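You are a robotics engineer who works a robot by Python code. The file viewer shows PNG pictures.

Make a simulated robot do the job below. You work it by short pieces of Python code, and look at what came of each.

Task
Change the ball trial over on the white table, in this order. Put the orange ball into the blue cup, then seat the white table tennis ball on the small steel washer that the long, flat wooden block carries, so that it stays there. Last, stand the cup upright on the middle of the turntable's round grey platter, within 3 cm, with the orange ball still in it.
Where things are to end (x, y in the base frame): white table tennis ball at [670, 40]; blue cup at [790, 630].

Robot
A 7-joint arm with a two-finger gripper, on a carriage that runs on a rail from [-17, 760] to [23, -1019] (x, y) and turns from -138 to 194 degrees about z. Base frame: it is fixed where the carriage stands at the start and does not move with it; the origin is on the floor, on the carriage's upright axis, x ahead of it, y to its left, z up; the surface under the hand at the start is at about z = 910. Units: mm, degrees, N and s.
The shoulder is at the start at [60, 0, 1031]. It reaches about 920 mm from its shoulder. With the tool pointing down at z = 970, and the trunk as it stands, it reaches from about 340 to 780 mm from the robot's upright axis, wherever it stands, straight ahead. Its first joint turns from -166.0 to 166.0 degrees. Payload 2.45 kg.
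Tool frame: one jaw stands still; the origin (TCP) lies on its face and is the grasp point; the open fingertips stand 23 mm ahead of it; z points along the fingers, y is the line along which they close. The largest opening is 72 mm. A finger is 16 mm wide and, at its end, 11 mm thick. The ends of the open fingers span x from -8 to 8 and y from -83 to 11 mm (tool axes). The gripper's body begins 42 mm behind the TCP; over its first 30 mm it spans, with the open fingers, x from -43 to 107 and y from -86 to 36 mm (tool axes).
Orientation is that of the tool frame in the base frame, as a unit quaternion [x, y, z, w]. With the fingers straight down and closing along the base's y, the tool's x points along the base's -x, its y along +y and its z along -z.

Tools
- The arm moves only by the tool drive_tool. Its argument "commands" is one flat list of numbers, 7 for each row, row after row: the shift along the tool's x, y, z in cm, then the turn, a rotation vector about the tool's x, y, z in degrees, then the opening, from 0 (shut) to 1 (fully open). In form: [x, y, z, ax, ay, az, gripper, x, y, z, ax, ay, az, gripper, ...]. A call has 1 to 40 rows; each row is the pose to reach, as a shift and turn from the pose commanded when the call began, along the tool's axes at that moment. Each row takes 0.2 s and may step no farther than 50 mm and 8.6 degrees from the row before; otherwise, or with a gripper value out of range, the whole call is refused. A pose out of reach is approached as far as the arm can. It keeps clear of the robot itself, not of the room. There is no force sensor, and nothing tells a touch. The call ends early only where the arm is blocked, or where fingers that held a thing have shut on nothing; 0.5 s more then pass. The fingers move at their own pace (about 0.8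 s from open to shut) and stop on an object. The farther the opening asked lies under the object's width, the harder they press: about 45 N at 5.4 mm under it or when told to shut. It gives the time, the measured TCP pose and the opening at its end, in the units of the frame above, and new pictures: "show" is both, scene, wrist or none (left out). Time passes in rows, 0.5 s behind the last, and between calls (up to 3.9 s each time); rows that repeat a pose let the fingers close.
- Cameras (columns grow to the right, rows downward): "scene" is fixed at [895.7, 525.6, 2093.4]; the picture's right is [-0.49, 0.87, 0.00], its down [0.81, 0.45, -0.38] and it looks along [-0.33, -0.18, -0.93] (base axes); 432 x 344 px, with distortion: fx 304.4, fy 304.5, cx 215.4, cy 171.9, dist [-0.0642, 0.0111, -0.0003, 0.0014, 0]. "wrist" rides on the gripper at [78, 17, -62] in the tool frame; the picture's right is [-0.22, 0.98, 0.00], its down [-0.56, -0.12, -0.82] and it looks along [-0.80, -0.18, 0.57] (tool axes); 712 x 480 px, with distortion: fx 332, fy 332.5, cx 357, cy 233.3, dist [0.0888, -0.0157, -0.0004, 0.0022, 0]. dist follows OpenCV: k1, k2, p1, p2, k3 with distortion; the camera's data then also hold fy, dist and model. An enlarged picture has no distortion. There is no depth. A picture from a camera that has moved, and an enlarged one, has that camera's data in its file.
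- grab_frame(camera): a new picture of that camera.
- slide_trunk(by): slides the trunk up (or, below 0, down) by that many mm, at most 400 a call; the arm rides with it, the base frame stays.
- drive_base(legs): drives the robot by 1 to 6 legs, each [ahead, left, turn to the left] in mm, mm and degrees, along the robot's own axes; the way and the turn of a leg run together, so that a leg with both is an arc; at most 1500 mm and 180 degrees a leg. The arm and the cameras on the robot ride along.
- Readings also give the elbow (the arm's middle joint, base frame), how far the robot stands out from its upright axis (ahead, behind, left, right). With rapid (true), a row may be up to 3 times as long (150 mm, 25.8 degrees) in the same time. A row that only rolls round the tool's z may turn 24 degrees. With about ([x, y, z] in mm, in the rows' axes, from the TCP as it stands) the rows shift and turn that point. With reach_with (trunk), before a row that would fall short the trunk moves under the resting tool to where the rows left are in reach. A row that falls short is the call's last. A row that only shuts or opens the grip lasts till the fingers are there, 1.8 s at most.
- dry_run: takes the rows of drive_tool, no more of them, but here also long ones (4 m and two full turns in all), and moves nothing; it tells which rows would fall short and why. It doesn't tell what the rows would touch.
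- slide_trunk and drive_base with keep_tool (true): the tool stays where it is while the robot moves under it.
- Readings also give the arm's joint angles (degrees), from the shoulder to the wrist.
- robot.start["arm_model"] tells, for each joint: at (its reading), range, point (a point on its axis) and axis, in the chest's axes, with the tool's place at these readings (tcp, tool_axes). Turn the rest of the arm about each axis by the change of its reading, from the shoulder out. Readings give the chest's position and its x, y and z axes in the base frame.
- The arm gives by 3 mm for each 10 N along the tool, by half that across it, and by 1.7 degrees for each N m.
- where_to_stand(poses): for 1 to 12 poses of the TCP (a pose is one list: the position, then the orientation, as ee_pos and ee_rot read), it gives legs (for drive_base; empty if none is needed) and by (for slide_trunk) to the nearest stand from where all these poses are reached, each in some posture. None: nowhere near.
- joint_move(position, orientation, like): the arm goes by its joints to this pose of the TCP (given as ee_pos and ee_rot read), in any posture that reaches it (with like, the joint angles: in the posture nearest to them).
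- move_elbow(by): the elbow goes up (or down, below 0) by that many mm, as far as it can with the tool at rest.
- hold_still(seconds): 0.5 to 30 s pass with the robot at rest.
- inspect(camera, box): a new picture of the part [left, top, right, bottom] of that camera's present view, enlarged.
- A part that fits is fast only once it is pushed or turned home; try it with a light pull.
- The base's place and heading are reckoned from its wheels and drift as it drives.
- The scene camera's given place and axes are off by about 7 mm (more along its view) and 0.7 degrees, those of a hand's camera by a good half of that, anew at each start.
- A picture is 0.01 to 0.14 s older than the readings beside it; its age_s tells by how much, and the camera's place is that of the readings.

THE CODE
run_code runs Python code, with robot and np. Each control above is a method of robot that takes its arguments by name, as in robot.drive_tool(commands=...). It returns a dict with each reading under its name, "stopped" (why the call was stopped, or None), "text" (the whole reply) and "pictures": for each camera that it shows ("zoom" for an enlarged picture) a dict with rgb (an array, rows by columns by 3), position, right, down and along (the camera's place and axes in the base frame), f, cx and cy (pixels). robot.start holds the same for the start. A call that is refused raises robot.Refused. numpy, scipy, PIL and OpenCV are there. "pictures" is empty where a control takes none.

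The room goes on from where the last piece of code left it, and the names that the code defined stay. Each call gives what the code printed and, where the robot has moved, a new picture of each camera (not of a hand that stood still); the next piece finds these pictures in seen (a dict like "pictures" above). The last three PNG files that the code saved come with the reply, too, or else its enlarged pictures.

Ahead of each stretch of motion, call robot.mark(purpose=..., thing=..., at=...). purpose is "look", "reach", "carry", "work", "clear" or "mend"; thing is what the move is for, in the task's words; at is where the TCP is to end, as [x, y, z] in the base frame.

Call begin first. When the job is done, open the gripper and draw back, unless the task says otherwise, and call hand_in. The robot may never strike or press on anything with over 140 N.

Request:
begin()

```text
The code runs in /workdir/runs/start0.
t: 0.0
ee_pos: [424.0, -190.3, 1286.4]
ee_rot: [0.0, 1.0, 0.001, 0.0]
gripper_width: 72.1
joint angles: [19.2, 7.0, -9.7, 83.1, -34.1, 109.6, -64.2]
elbow: [139.3, -35.3, 1431.2]
trunk travel left (down, up): [-514.0, 76.0]
robot x, y, heading: [-3.7, 1.6, -0.0]
stands out: [487.0, 228.0, 973.0, 1232.0]
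chest position: [0.3, 0.3, 1031.1]
chest axes: [[1.0, 0.0, 0.0], [0.0, 1.0, 0.0], [0.0, 0.0, 1.0]]
at 0 s; pictures: scene, wrist
```

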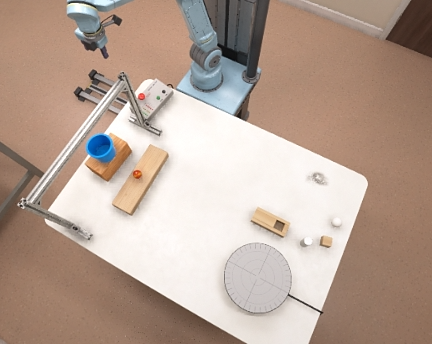

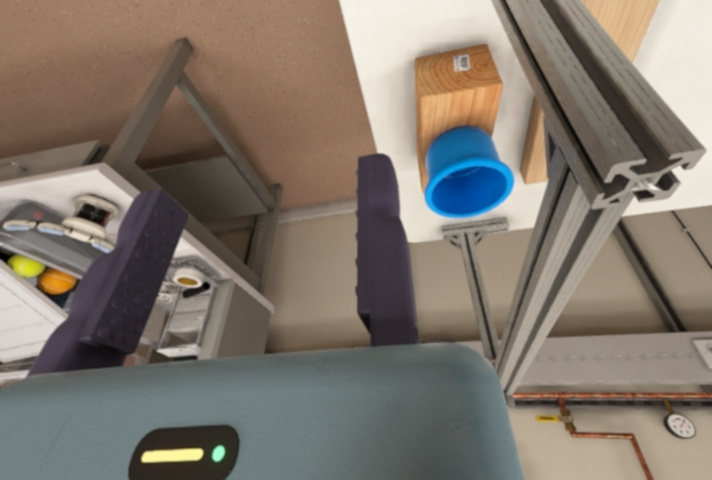

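```python
from PIL import Image
import json
print(robot.start.keys())
for k,v in robot.start.items():
    if k!='pictures': print(k, v)
for k,p in robot.start['pictures'].items():
    print(k, {a:b for a,b in p.items() if a!='rgb'})
z1=robot.inspect(camera='scene', box=[70,110,190,230])['pictures']['zoom']
z2=robot.inspect(camera='scene', box=[240,160,360,280])['pictures']['zoom']
z3=robot.inspect(camera='scene', box=[0,0,432,344])['pictures']['zoom']
for z in (z1,z2,z3): print({a:b for a,b in z.items() if a!='rgb'}, z['rgb'].shape)
```

```text
dict_keys(['stopped', 'text', 't', 'ee_pos', 'ee_rot', 'gripper_width', 'joint angles', 'elbow', 'trunk travel left (down, up)', 'robot x, y, heading', 'stands out', 'chest position', 'chest axes', 'pictures', 'arm_model'])
stopped None
text t: 0.0
ee_pos: [424.0, -190.3, 1286.4]
ee_rot: [0.0, 1.0, 0.001, 0.0]
gripper_width: 72.1
joint angles: [19.2, 7.0, -9.7, 83.1, -34.1, 109.6, -64.2]
elbow: [139.3, -35.3, 1431.2]
trunk travel left (down, up): [-514.0, 76.0]
robot x, y, heading: [-3.7, 1.6, -0.0]
stands out: [487.0, 228.0, 973.0, 1232.0]
chest position: [0.3, 0.3, 1031.1]
chest axes: [[1.0, 0.0, 0.0], [0.0, 1.0, 0.0], [0.0, 0.0, 1.0]]
t 0.0
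ee_pos [424.0, -190.3, 1286.4]
ee_rot [0.0, 1.0, 0.001, 0.0]
gripper_width 72.1
joint angles [19.2, 7.0, -9.7, 83.1, -34.1, 109.6, -64.2]
elbow [139.3, -35.3, 1431.2]
trunk travel left (down, up) [-514.0, 76.0]
robot x, y, heading [-3.7, 1.6, -0.0]
stands out [487.0, 228.0, 973.0, 1232.0]
chest position [0.3, 0.3, 1031.1]
chest axes [[1.0, 0.0, 0.0], [0.0, 1.0, 0.0], [0.0, 0.0, 1.0]]
arm_model {'at': [19.18, 6.98, -9.74, 83.06, -34.14, 109.57, -64.16], 'range': [[-164.0, 164.0], [-84.0, 118.0], [-147.0, 147.0], [2.0, 147.0], [-164.0, 164.0], [-164.0, 164.0], [-172.0, 172.0]], 'point': [[60.0, 0.0, -168.4], [60.0, 0.0, 0.0], [74.0, -4.8, 120.9], [139.8, -34.6, 398.3], [231.0, -83.9, 436.7], [424.1, -190.3, 436.9], [424.1, -190.3, 366.9]], 'axis': [[0.0, 0.0, -1.0], [0.3285, 0.9445, 0.0], [0.1148, -0.0399, 0.9926], [0.4824, 0.8757, -0.0206], [0.8759, -0.4824, 0.0011], [0.7795, 0.3773, -0.5001], [0.0001, -0.0001, -1.0]], 'slides': [False, False, False, False, False, False, False], 'tcp': [424.1, -190.3, 255.3], 'tool_axes': [[-1.0, 0.0001, -0.0001], [0.0001, 1.0, -0.0001], [0.0001, -0.0001, -1.0]]}
scene {'position': array([ 895.7,  525.6, 2093.4]), 'right': array([-0.4897,  0.8719,  0.    ]), 'down': array([ 0.8078,  0.4538, -0.3762]), 'along': array([-0.328 , -0.1842, -0.9265]), 'f': 304.4, 'cx': 215.4, 'cy': 171.9, 'fy': 304.5, 'dist': array([-0.0642,  0.0111, -0.0003,  0.0014,  0.    ]), 'model': 'radial', 'age_s': 0.047}
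wrist {'position': array([ 345.7, -172.1, 1348.1]), 'right': array([ 2.181e-01,  9.759e-01, -5.000e-04]), 'down': array([ 0.56  , -0.1247,  0.8191]), 'along': array([ 0.7993, -0.179 , -0.5736]), 'f': 332.0, 'cx': 357.0, 'cy': 233.3, 'fy': 332.5, 'dist': array([ 0.0888, -0.0157, -0.0004,  0.0022,  0.    ]), 'model': 'radial', 'age_s': 0.021}
{'position': array([ 895.7,  525.6, 2093.4]), 'right': array([-0.4897,  0.8719,  0.    ]), 'down': array([ 0.8078,  0.4538, -0.3762]), 'along': array([-0.328 , -0.1842, -0.9265]), 'f': 854.9, 'cx': 459.8, 'cy': 176.7, 'age_s': 0.047} (343, 432, 3)
{'position': array([ 895.7,  525.6, 2093.4]), 'right': array([-0.4897,  0.8719,  0.    ]), 'down': array([ 0.8078,  0.4538, -0.3762]), 'along': array([-0.328 , -0.1842, -0.9265]), 'f': 852.6, 'cx': -25.1, 'cy': 33.7, 'age_s': 0.047} (343, 432, 3)
{'position': array([ 895.7,  525.6, 2093.4]), 'right': array([-0.4897,  0.8719,  0.    ]), 'down': array([ 0.8078,  0.4538, -0.3762]), 'along': array([-0.328 , -0.1842, -0.9265]), 'f': 288.0, 'cx': 216.2, 'cy': 171.1, 'age_s': 0.047} (343, 432, 3)
at 0 s; pictures: 002_zoom.png, 003_zoom.png, 004_zoom.png
```

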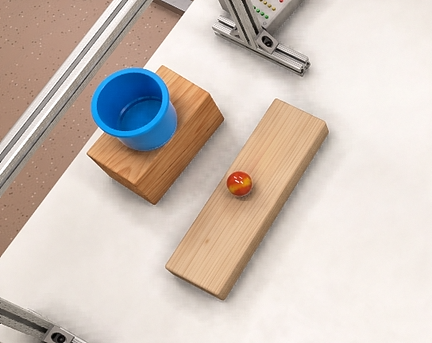

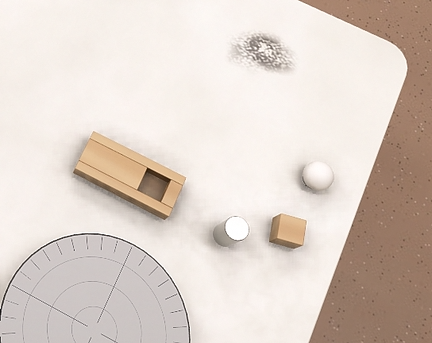

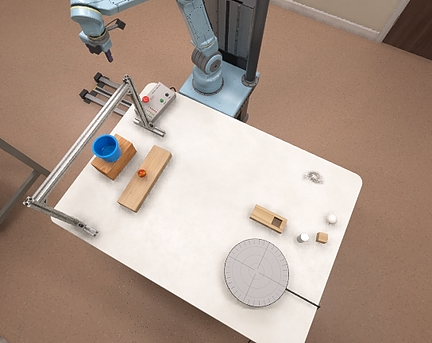

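```python
import cv2
from scipy.spatial.transform import Rotation as R
def ray(p,u,v):
    if 'dist' in p and p.get('dist') is not None:
        K=np.array([[p['f'],0,p['cx']],[0,p.get('fy',p['f']),p['cy']],[0,0,1]])
        xy=cv2.undistortPoints(np.array([[[u,v]]],float),K,np.array(p['dist'],float))[0,0]
    else:
        xy=np.array([(u-p['cx'])/p['f'],(v-p['cy'])/p['f']])
    d=xy[0]*np.array(p['right'])+xy[1]*np.array(p['down'])+np.array(p['along'])
    return np.array(p['position'],float), d/np.linalg.norm(d)
def onz(p,u,v,z):
    o,d=ray(p,u,v); return o+d*(z-o[2])/d[2]
def proj(p,X):
    d=np.array(X,float)-p['position']
    c=np.array([d@p['right'],d@p['down'],d@p['along']])
    if 'dist' in p and p.get('dist') is not None:
        K=np.array([[p['f'],0,p['cx']],[0,p.get('fy',p['f']),p['cy']],[0,0,1]])
        return cv2.projectPoints(c.reshape(1,3),np.zeros(3),np.zeros(3),K,np.array(p['dist'],float))[0][0,0]
    return np.array([p['cx']+p['f']*c[0]/c[2],p['cy']+p['f']*c[1]/c[2]])
def tri(*rays):
    A=np.zeros((3,3));b=np.zeros(3)
    for o,d in rays:
        M=np.eye(3)-np.outer(d,d);A+=M;b+=M@o
    X=np.linalg.solve(A,b)
    return X,[float(np.linalg.norm(np.cross(X-o,d))) for o,d in rays]
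def save(p,name,s=2):
    im=Image.fromarray(p['rgb']); im=im.resize((im.width*s,im.height*s),Image.LANCZOS); im.save(name)
def zoom(cam,box):
    return robot.inspect(camera=cam,box=box)['pictures']['zoom']
S0=robot.start['pictures']['scene'];W0=robot.start['pictures']['wrist']
za=zoom('scene',[105,145,177,202]); save(za,'a.png')
zb=zoom('scene',[70,122,142,179]); save(zb,'b.png')
zc=zoom('wrist',[390,20,570,240]); save(zc,'c.png')
for z in (za,zb,zc): print({a:b for a,b in z.items() if a!='rgb'}, z['rgb'].shape)
```

```text
{'position': array([ 895.7,  525.6, 2093.4]), 'right': array([-0.4897,  0.8719,  0.    ]), 'down': array([ 0.8078,  0.4538, -0.3762]), 'along': array([-0.328 , -0.1842, -0.9265]), 'f': 1799.0, 'cx': 659.3, 'cy': 162.0, 'age_s': 0.047} (343, 432, 3)
{'position': array([ 895.7,  525.6, 2093.4]), 'right': array([-0.4897,  0.8719,  0.    ]), 'down': array([ 0.8078,  0.4538, -0.3762]), 'along': array([-0.328 , -0.1842, -0.9265]), 'f': 1770.3, 'cx': 861.0, 'cy': 297.8, 'age_s': 0.047} (343, 432, 3)
{'position': array([ 345.7, -172.1, 1348.1]), 'right': array([ 2.181e-01,  9.759e-01, -5.000e-04]), 'down': array([ 0.56  , -0.1247,  0.8191]), 'along': array([ 0.7993, -0.179 , -0.5736]), 'f': 751.0, 'cx': 87.5, 'cy': 465.9, 'age_s': 0.021} (481, 712, 3)
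at 0 s; pictures: a.png, b.png, c.png
```

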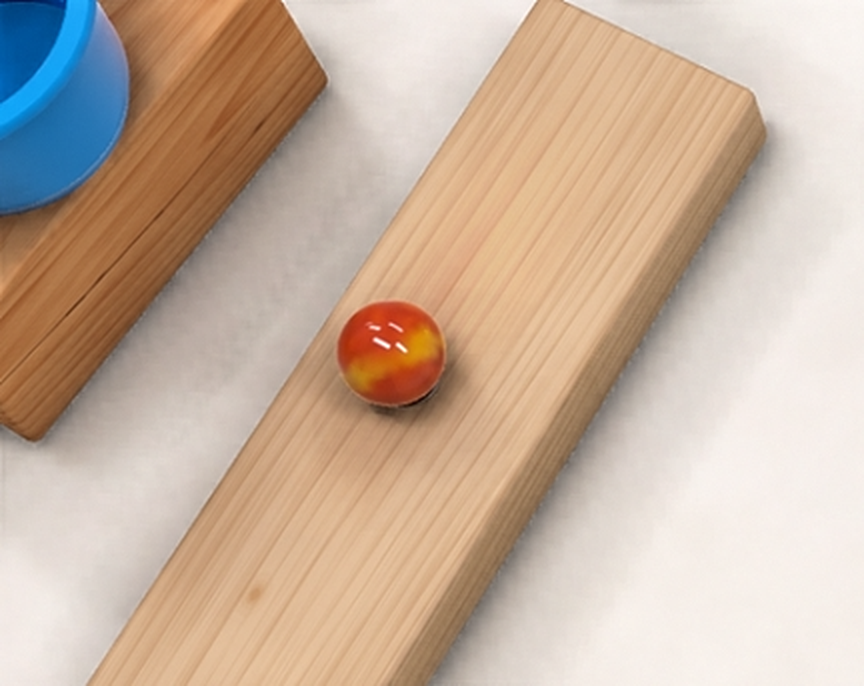

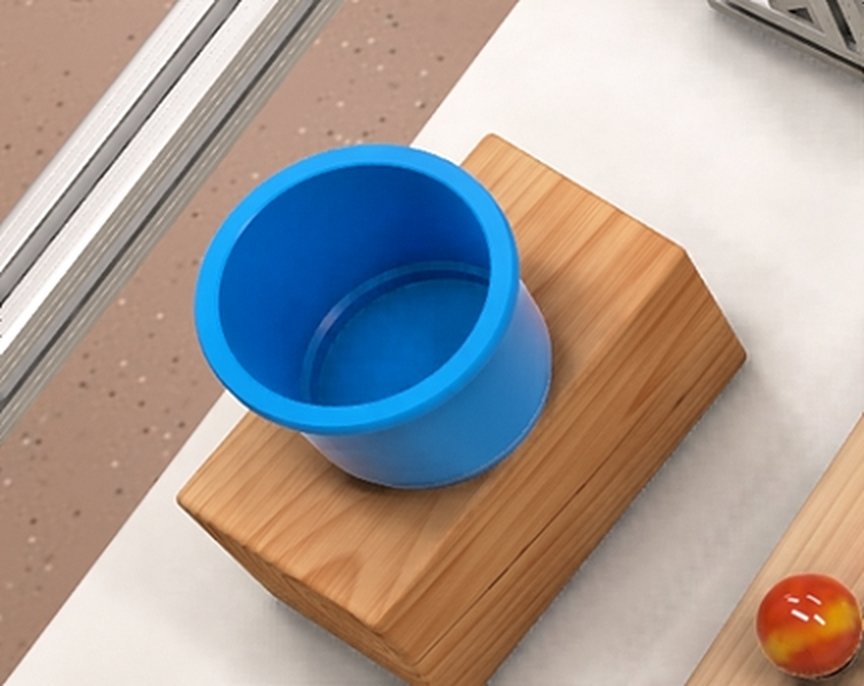

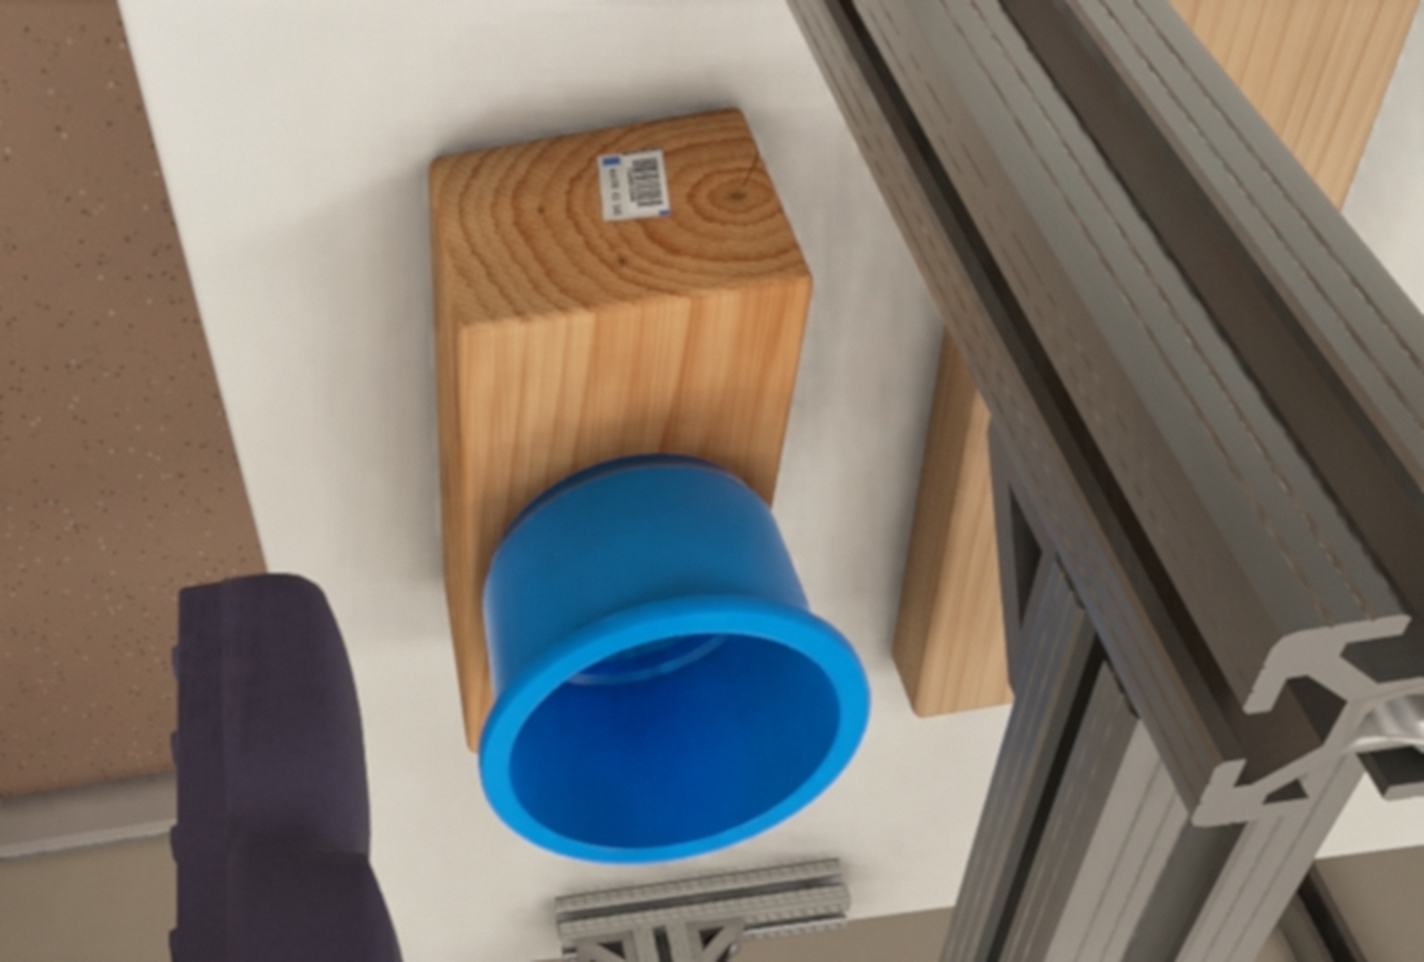

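```python
def r2(p,u,v,s=2): return ray(p,(u+.5)/s-.5,(v+.5)/s-.5)
np.set_printoptions(precision=1,suppress=True)
print(tri(r2(zb,492,133),r2(zc,462,328)))
print(tri(r2(zb,684,246),r2(zc,810,278)))
print(tri(r2(zb,746,358),r2(zc,740,108)))
print('cup rim',tri(r2(zb,357,285),r2(zc,675,735)))
zd=zoom('scene',[100,62,190,142]); save(zd,'a.png')
ze=zoom('scene',[10,180,110,260]); save(ze,'b.png')
zf=zoom('wrist',[400,0,712,420]); save(zf,'c.png')
```

```text
(array([ 572.3, -149.3, 1013.4]), [2.061105061377303, 2.061105061377371])
(array([ 576.5,  -66.3, 1012.8]), [3.2381378263828178, 3.2381378263829297])
(array([578.2, -65. , 929.2]), [3.1853366711431055, 3.1853366711431894])
cup rim (array([ 657.8, -108.8, 1081.8]), [0.0358385906740366, 0.035838590674055155])
at 0 s; pictures: a.png, b.png, c.png
```

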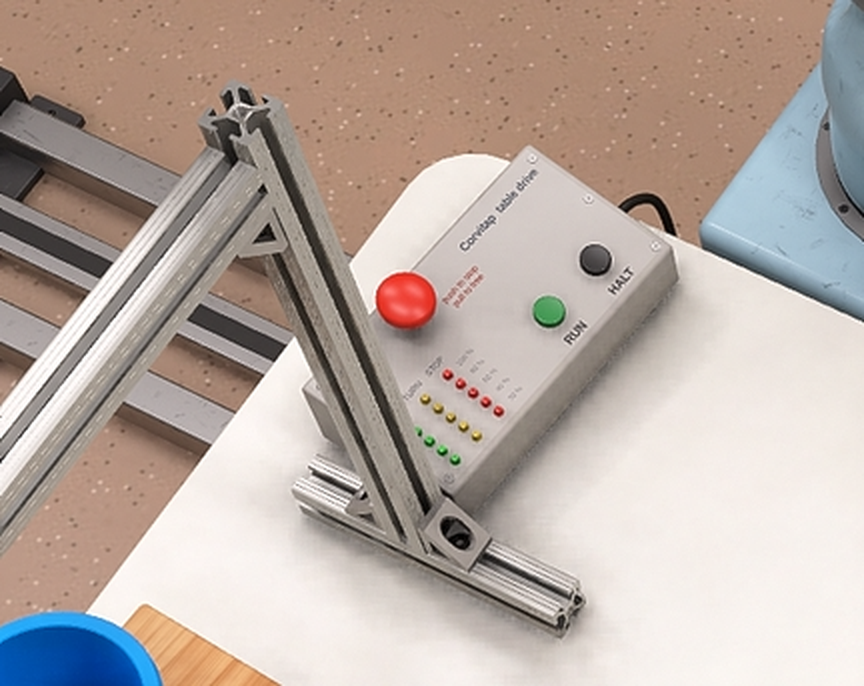

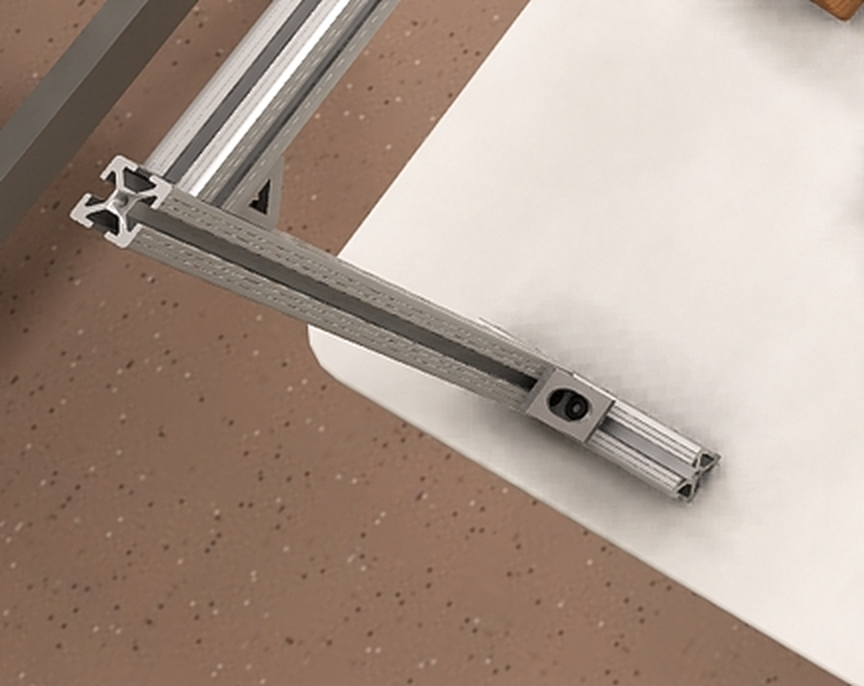

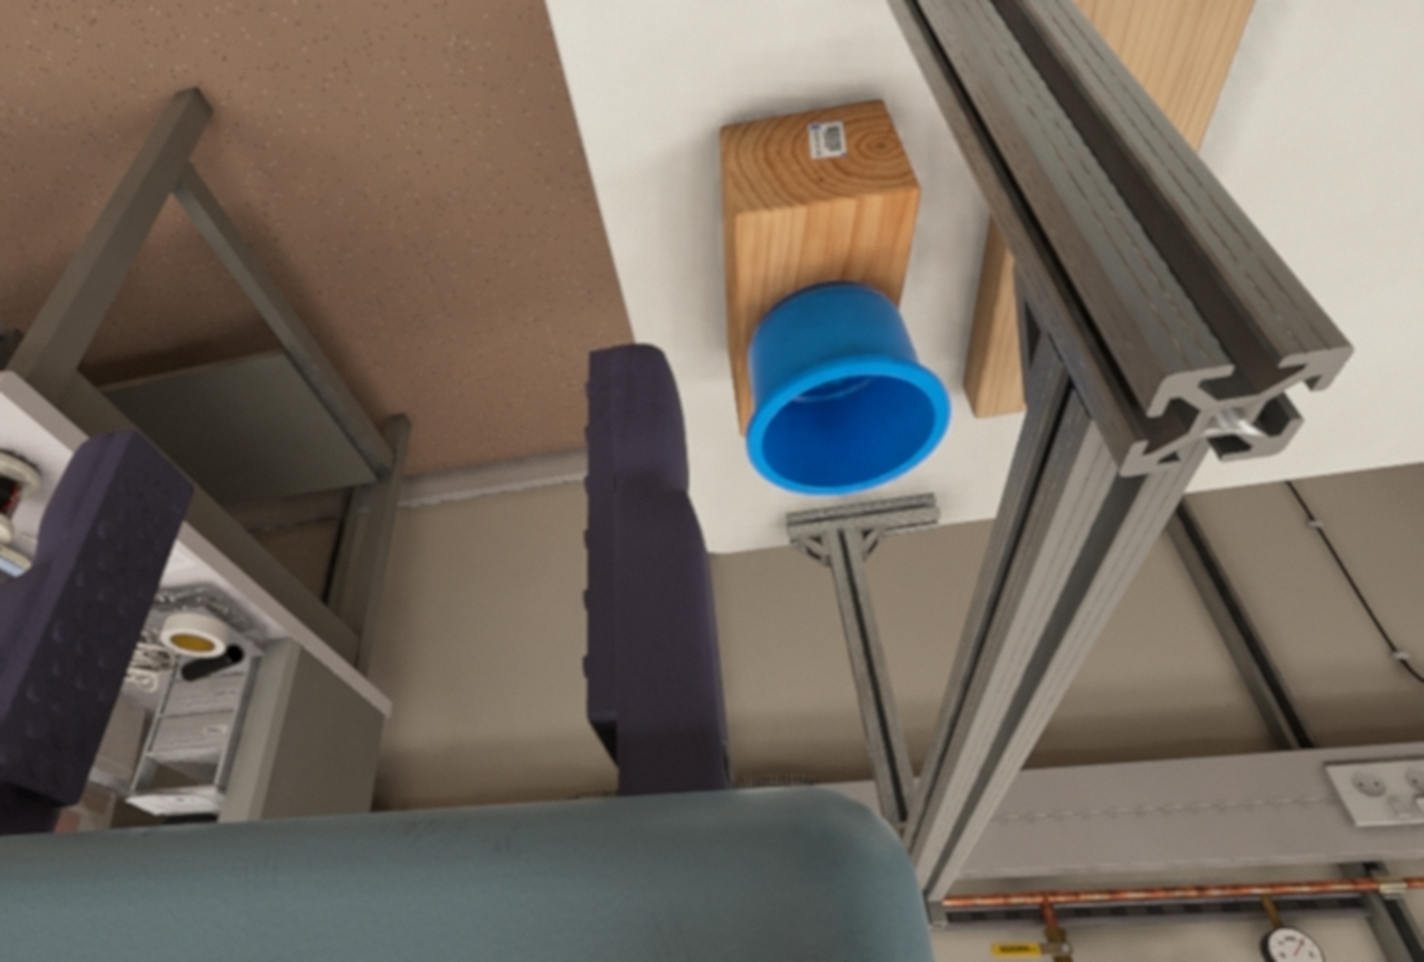

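```python
print('near post top',tri(r2(zd,238,112),r2(zf,1232,418)))
print('far post top',tri(r2(ze,120,202),r2(zf,925,915)))
print('far foot +y end',tri(r2(ze,700,470),r2(zf,936,512)))
print('long block far -y top', tri(r2(z1,165,266,1),r2(zc,918,714)))
for z in (910,925):
  print(z)
  for n,(u,v) in dict(tcorner1=(150,78),tcorner2=(368,178),tc3=(47,222),wball=(336.5,222),cube=(326,241),cyl=(307,242),tt=(258,277)).items(): print(n,onz(S0,u,v,z))
  print('near post foot',onz(zd,210,275,z+20))
  print('far post foot',onz(ze,265,195,z+20))
for z in (950,960,970,980,990):
  print(z,'oball',onz(za,391/2,352/2,z))
zg=zoom('scene',[285,195,357,252]); save(zg,'a.png')
zh=zoom('scene',[210,235,310,315]); save(zh,'b.png')
zi=zoom('scene',[60,0,260,130]); save(zi,'c.png')
```

```text
near post top (array([ 448.4,  -95.6, 1266.8]), [2.8912819284308307, 2.8912819284309004])
far post top (array([ 961.5,  -80. , 1257.5]), [2.91971336876753, 2.919713368767425])
far foot +y end (array([953.8,   7. , 936.6]), [2.630261961560193, 2.6302619615603278])
long block far -y top (array([808.7,   9.9, 958.2]), [1.6907768538573291, 1.6907768538574064])
910
tcorner1 [ 204. -227.  910.]
tcorner2 [185.8 865.4 910. ]
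tc3 [ 998.  -193.8  910. ]
wball [428.6 814.8 910. ]
cube [519.  805.9 910. ]
cyl [558.5 742.2 910. ]
tt [766.2 633.8 910. ]
near post foot [449.8 -92.6 930. ]
far post foot [962.5 -87.1 930. ]
925
tcorner1 [ 212.7 -217.4  925. ]
tcorner2 [194.8 861.1 925. ]
tc3 [ 996.7 -184.7  925. ]
wball [434.5 811.1 925. ]
cube [523.8 802.4 925. ]
cyl [562.7 739.5 925. ]
tt [767.8 632.5 925. ]
near post foot [455.6 -84.6 945. ]
far post foot [961.6 -79.2 945. ]
950 oball [655.2  26.8 950. ]
960 oball [657.3  31.2 960. ]
970 oball [659.4  35.5 970. ]
980 oball [661.5  39.9 980. ]
990 oball [663.6  44.3 990. ]
at 0 s; pictures: a.png, b.png, c.png
```

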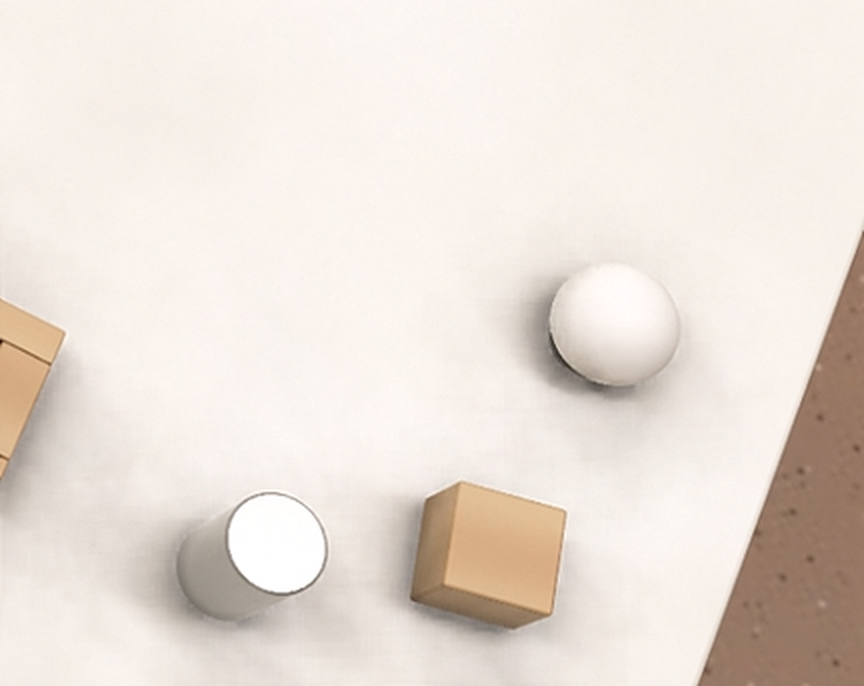

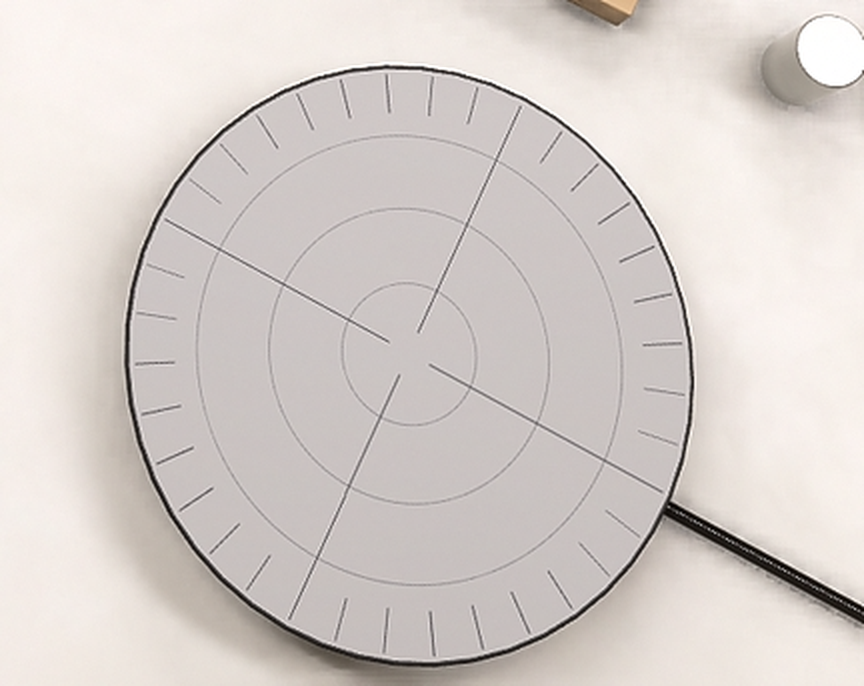

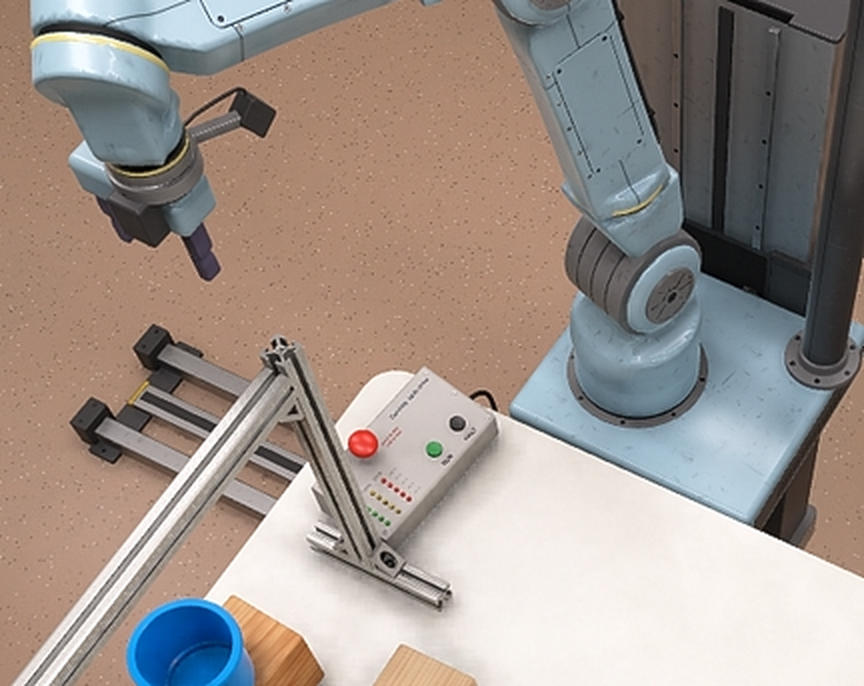

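```python
from scipy.optimize import least_squares
def fitcircle(P):
    P=np.array(P)[:,:2]
    r=least_squares(lambda a:np.linalg.norm(P-a[:2],axis=1)-a[2],[*P.mean(0),30]); return r.x, np.abs(r.fun).max()
def o2(p,u,v,z,s=2): return onz(p,(u+.5)/s-.5,(v+.5)/s-.5,z)
inner_b=[(218,305),(240,232),(300,181),(375,165),(450,187),(490,260),(470,335),(410,387),(335,405),(255,378)]
inner_c=[(511,765),(540,703),(620,652),(720,633),(800,653),(839,710),(810,775),(730,828),(640,846),(550,825)]
for z in (1065,1075,1085):
    print(z,fitcircle([o2(zb,*q,z) for q in inner_b]),fitcircle([o2(zc,*q,z) for q in inner_c]))
outer_b=[(196,305),(225,215),(295,160),(375,144),(460,168)]
outer_c=[(480,770),(520,835),(630,863),(760,830),(850,760)]
for z in (1075,):
    c=fitcircle([o2(zb,*q,z) for q in inner_b])[0]; print([np.linalg.norm(o2(zb,*q,z)[:2]-c[:2]) for q in outer_b])
    c=fitcircle([o2(zc,*q,z) for q in inner_c])[0]; print([np.linalg.norm(o2(zc,*q,z)[:2]-c[:2]) for q in outer_c])
def cone(p,pts,s=2):
    D=np.array([r2(p,u,v,s)[1] for u,v in pts])
    a=np.linalg.lstsq(D,np.ones(len(D)),rcond=None)[0]; n=np.linalg.norm(a)
    return np.array(p['position']),a/n,np.arccos(1/n)
o,d,a=cone(za,[(337,352),(391,300),(446,352),(392,405),(353,314),(431,390)]); t=(975-o[2])/d[2]; print('orange',o+t*d,2*t*np.sin(a))
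o,d,a=cone(zg,[(550,322),(612,262),(681,326),(618,387)]); t=(935-o[2])/d[2]; print('white',o+t*d,2*t*np.sin(a))
print('platform',o2(zi,512,408,863),o2(zi,750,522,863))
print('tip pred',proj(zi,[424,-185,1263.4])*2, 'wristcam',proj(zi,W0['position'])*2,'wrist',proj(zi,[424,-190,1468])*2,'flange',proj(zi,[424,-190,1398])*2, 'j1',proj(zi,[60,0,863])*2)
zj=zoom('scene',[60,0,132,62]); save(zj,'a.png')
print(proj(zj,[424,-185,1263.4])*2,proj(zj,W0['position'])*2)
```

```text
1065 (array([ 653.6, -120.6,   43.9]), np.float64(0.44992333536487195)) (array([ 683. , -105.5,   44. ]), np.float64(0.6398522910773607))
1075 (array([ 655.9, -114.3,   43.5]), np.float64(0.44554835144357696)) (array([ 671. , -107.8,   42.4]), np.float64(0.6172506556626232))
1085 (array([ 658.3, -108. ,   43.1]), np.float64(0.4411733679426604)) (array([ 659.1, -110.2,   40.9]), np.float64(0.5946490212661999))
[np.float64(50.40565182122351), np.float64(51.876149825675675), np.float64(51.91060453662914), np.float64(50.885389847201), np.float64(50.62235008794744)]
[np.float64(50.98489268999892), np.float64(50.33686591291041), np.float64(50.48790855966157), np.float64(49.373692986663826), np.float64(50.0214030991951)]
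orange [660.5  37.8 975. ] 35.428907731535624
white [438.1 809.4 935. ] 40.40481177275863
platform [ 162.5 -106.4  863. ] [163.8 212.  863. ]
tip pred [206.4 289.3] wristcam [243.6 149.9] wrist [98.  70.5] flange [138.2 154.5] j1 [633.2 381.7]
[544.4 669.5] [635.6 327.3]
at 0 s; pictures: a.png
```

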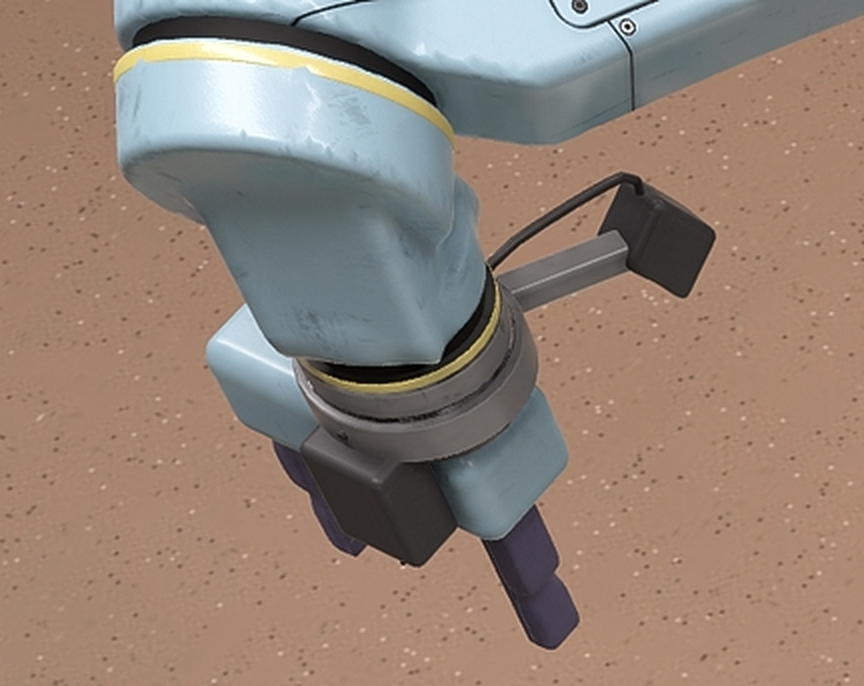

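```python
def corr(p,deg=0.68):
    q=dict(p); Rr=R.from_rotvec(-np.radians(deg)*np.array(p['right']))
    for k in ('right','down','along'): q[k]=Rr.apply(p[k])
    return q
print(proj(corr(zj),[424,-185,1263.4])*2)
print(tri(r2(corr(zb),492,133),r2(zc,462,328)))
print(tri(r2(corr(zb),684,246),r2(zc,810,278)))
print(tri(r2(corr(zb),746,358),r2(zc,740,108)))
print('near post top',tri(r2(corr(zd),238,112),r2(zf,1232,418)))
print('far post top',tri(r2(corr(ze),120,202),r2(zf,925,915)))
print('long block far -y top', tri(r2(corr(z1),165,266,1),r2(zc,918,714)))
print('oball',o2(corr(za),391,352,967),'wball',o2(corr(zg),615,324,932),'tt',o2(corr(zh),409,353,960), 'cube',o2(corr(zg),505,548,945),'cyl',o2(corr(zg),277,543,980))
def ori(az,tilt):
    # tool leans (its top) toward azimuth az, camera on the low side
    a,t=np.radians(az),np.radians(tilt); h=np.array([np.cos(a),np.sin(a),0]);up=np.array([0,0,1.])
    x=h*np.cos(t)-up*np.sin(t); z=-h*np.sin(t)-up*np.cos(t)
    return R.from_matrix(np.c_[x,np.cross(z,x),z])
AM=robot.start['arm_model']
def fk(q,chest):
    Rr=R.identity();t=np.zeros(3);pts=[];axs=[]
    for i in range(7):
        p=np.array(AM['point'][i]);a=np.array(AM['axis'][i])
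        pts.append(Rr.apply(p)+t+chest);axs.append(Rr.apply(a))
        Ri=R.from_rotvec(np.radians(q[i]-AM['at'][i])*a)
        t=t+Rr.apply(p-Ri.apply(p));Rr=Rr*Ri
    return Rr.apply(AM['tcp'])+t+chest, Rr*R.from_matrix(np.array(AM['tool_axes']).T),np.array(pts),np.array(axs)
def ik(q,chest,P,Q,n=30):
    q=np.array(q,float)
    for _ in range(n):
        p,r,pts,axs=fk(q,chest)
        e=np.r_[(P-p)/300,(Q*r.inv()).as_rotvec()]
        if np.linalg.norm(e)<1e-4:break
        J=np.r_[np.cross(axs,p-pts).T/300,axs.T]
        q+=np.degrees(J.T@np.linalg.solve(J@J.T+1e-3*np.eye(6),e))
    return q,np.linalg.norm(e)
from scipy.spatial.transform import Slerp
def simpath(q,chest,wps):
    for name,P,Q in wps:
        p,r,_,_=fk(q,chest); sl=Slerp([0,1],R.concatenate([r,Q]))
        for s in np.linspace(0,1,15)[1:]: q,e=ik(q,chest,p+(np.array(P)-p)*s,sl(s))
        print(name,q,round(e,3),'elbow',fk(q,chest)[2][3])
    return q
for y0 in (300,380):
    print(y0)
    simpath(AM['at'],np.array([-8,y0,1081]),[('oball',[685,52,977],ori(125,15)),('drop',[690,-95,1075],ori(115,42)),('out',[660,60,1120],ori(130,30)),('wball',[440,835,942],ori(200,5)),('seat',[680,58,982],ori(150,5)),('cup',[712,-88,1070],ori(115,42)),('cupout',[712,100,1100],ori(135,42)),('tt',[785,677,1030],ori(180,42))])
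```

```text
[539.2 627.2]
(array([ 581.7, -148. ,  999. ]), [2.6195238096991975, 2.619523809699177])
(array([ 585.7,  -62.7, 1000.1]), [2.709760984848098, 2.7097609848481836])
(array([587.5, -61.8, 913.9]), [2.291125364176459, 2.2911253641766094])
near post top (array([ 457.6,  -89.5, 1260. ]), [2.5683047243964245, 2.5683047243962736])
far post top (array([ 970.6,  -77.1, 1255. ]), [1.0998074749043503, 1.0998074749043432])
long block far -y top (array([820.1,  14.2, 948.9]), [1.5442146732996782, 1.5442146732997808])
oball [671.5  42.8 967. ] wball [450.1 816.1 932. ] tt [783.3 634.3 960. ] cube [540.2 808.3 945. ] cyl [584.2 737.6 980. ]
300
oball [  9.3  54.4 -19.3  69.5  -4.5  53.2  15.8] 0.0 elbow [ 396.3  230.6 1288.1]
drop [ 10.1  55.2 -35.1  62.6  -7.   39.   29.8] 0.0 elbow [ 393.7  216.6 1287.1]
out [  1.2  38.1 -26.8  80.8  -9.3  44.   18.1] 0.0 elbow [ 328.9  276.9 1379.4]
wball [-55.6  56.3  -1.5  68.2 -18.2  60.2  19.8] 0.0 elbow [ 255.7  595.4 1274.6]
seat [ 17.1  55.1  -8.1  63.5 -11.2  66.8 -13.2] 0.0 elbow [ 389.4  190.9 1282.2]
cup [ 10.5  58.1 -34.3  56.5  -9.1  43.1  31. ] 0.0 elbow [ 403.3  212.7 1268.5]
cupout [ -7.3  43.1 -31.7  81.5 -10.6  27.5  30.8] 0.0 elbow [ 353.   318.1 1355.4]
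tt [-36.9  70.1 -21.6  32.  -17.5  50.8  24.5] 0.0 elbow [ 375.4  524.9 1186. ]
380
oball [ 16.9  59.3 -19.9  58.6  -3.4  59.5   6.8] 0.0 elbow [ 399.8  260.5 1257.1]
drop [ 20.9  61.9 -32.6  45.9  -4.7  46.7  20.5] 0.0 elbow [ 393.3  227.7 1243.9]
out [ 11.3  41.9 -24.3  72.7  -5.8  46.7   8.1] 0.0 elbow [ 340.1  306.6 1359.9]
wball [-51.6  48.   -2.2  86.8 -13.8  47.6  18.8] 0.0 elbow [ 256.3  635.7 1324.1]
seat [ 23.8  61.3  -8.8  50.  -12.9  75.7 -22.2] 0.0 elbow [ 392.1  223.9 1242.8]
cup [ 22.2  65.5 -29.8  37.2 -10.3  52.3  22.7] 0.0 elbow [ 399.5  217.5 1219. ]
cupout [  4.8  44.6 -25.1  75.7  -9.3  27.9  22.5] 0.0 elbow [ 359.2  337.9 1345.7]
tt [-33.5  59.9 -18.7  54.6 -15.   33.9  25.2] 0.0 elbow [ 366.7  573.6 1253.2]
at 0 s; pictures: none, as the robot has not moved
```

```python
robot.mark(purpose='reach',thing='orange ball',at=[685,52,977])
r=robot.slide_trunk(by=50); print(r['text'])
r=robot.drive_base(legs=[[-7.6,340,0]]); print(r['text'])
last=r
```

```text
t: 1.2
ee_pos: [424.2, -191.2, 1336.1]
ee_rot: [0.0, 1.0, 0.001, 0.0]
gripper_width: 72.1
joint angles: [19.2, 7.0, -9.7, 83.0, -34.1, 109.5, -64.2]
elbow: [138.7, -34.3, 1478.3]
trunk travel left (down, up): [-564.0, 26.0]
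robot x, y, heading: [-3.7, 1.6, -0.0]
stands out: [487.0, 228.0, 973.0, 1232.0]
chest position: [-0.0, -1.1, 1080.1]
chest axes: [[1.0, 0.0, 0.0], [0.0, 1.0, 0.0], [0.0, 0.0, 1.0]]
t: 3.8
ee_pos: [417.9, 153.7, 1336.0]
ee_rot: [-0.003, 1.0, 0.0, 0.0]
gripper_width: 72.1
joint angles: [19.2, 7.0, -9.7, 83.0, -34.2, 109.6, -64.2]
elbow: [135.9, 311.3, 1480.1]
trunk travel left (down, up): [-564.0, 26.0]
robot x, y, heading: [-9.3, 342.3, 0.6]
stands out: [487.0, 228.0, 631.0, 1573.0]
chest position: [-7.1, 341.2, 1080.7]
chest axes: [[1.0, 0.0062, 0.0], [-0.0062, 1.0, -0.0001], [0.0, 0.0001, 1.0]]
at 4 s; pictures: scene, wrist
```

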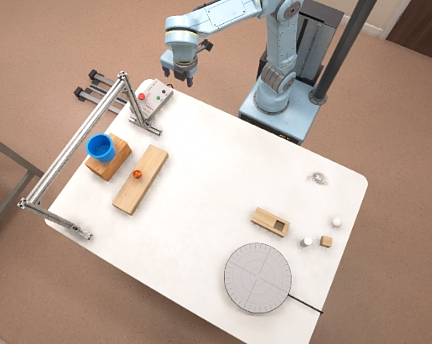

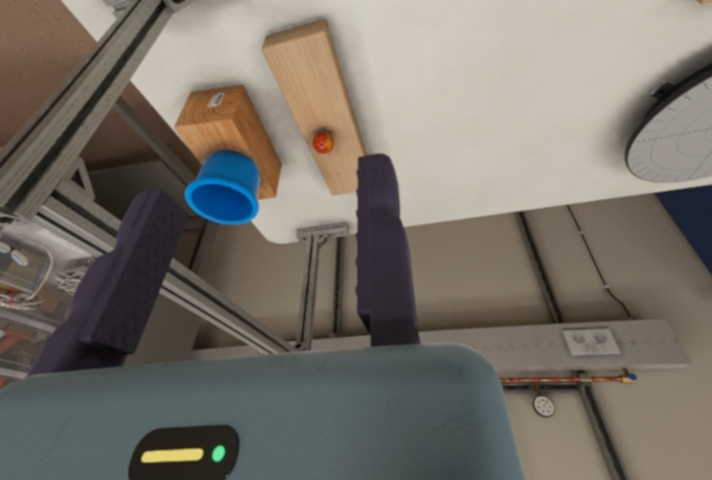

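```python
W1=seen['wrist']
k1=zoom('wrist',[263,100,383,180]); save(k1,'a.png')
k2=zoom('wrist',[140,75,320,235]); save(k2,'b.png')
k3=zoom('wrist',[580,40,712,200]); save(k3,'c.png')
print(proj(k1,[671.5,42.8,967])*2)
```

```text
[719.2 453.5]
at 4 s; pictures: a.png, b.png, c.png
```

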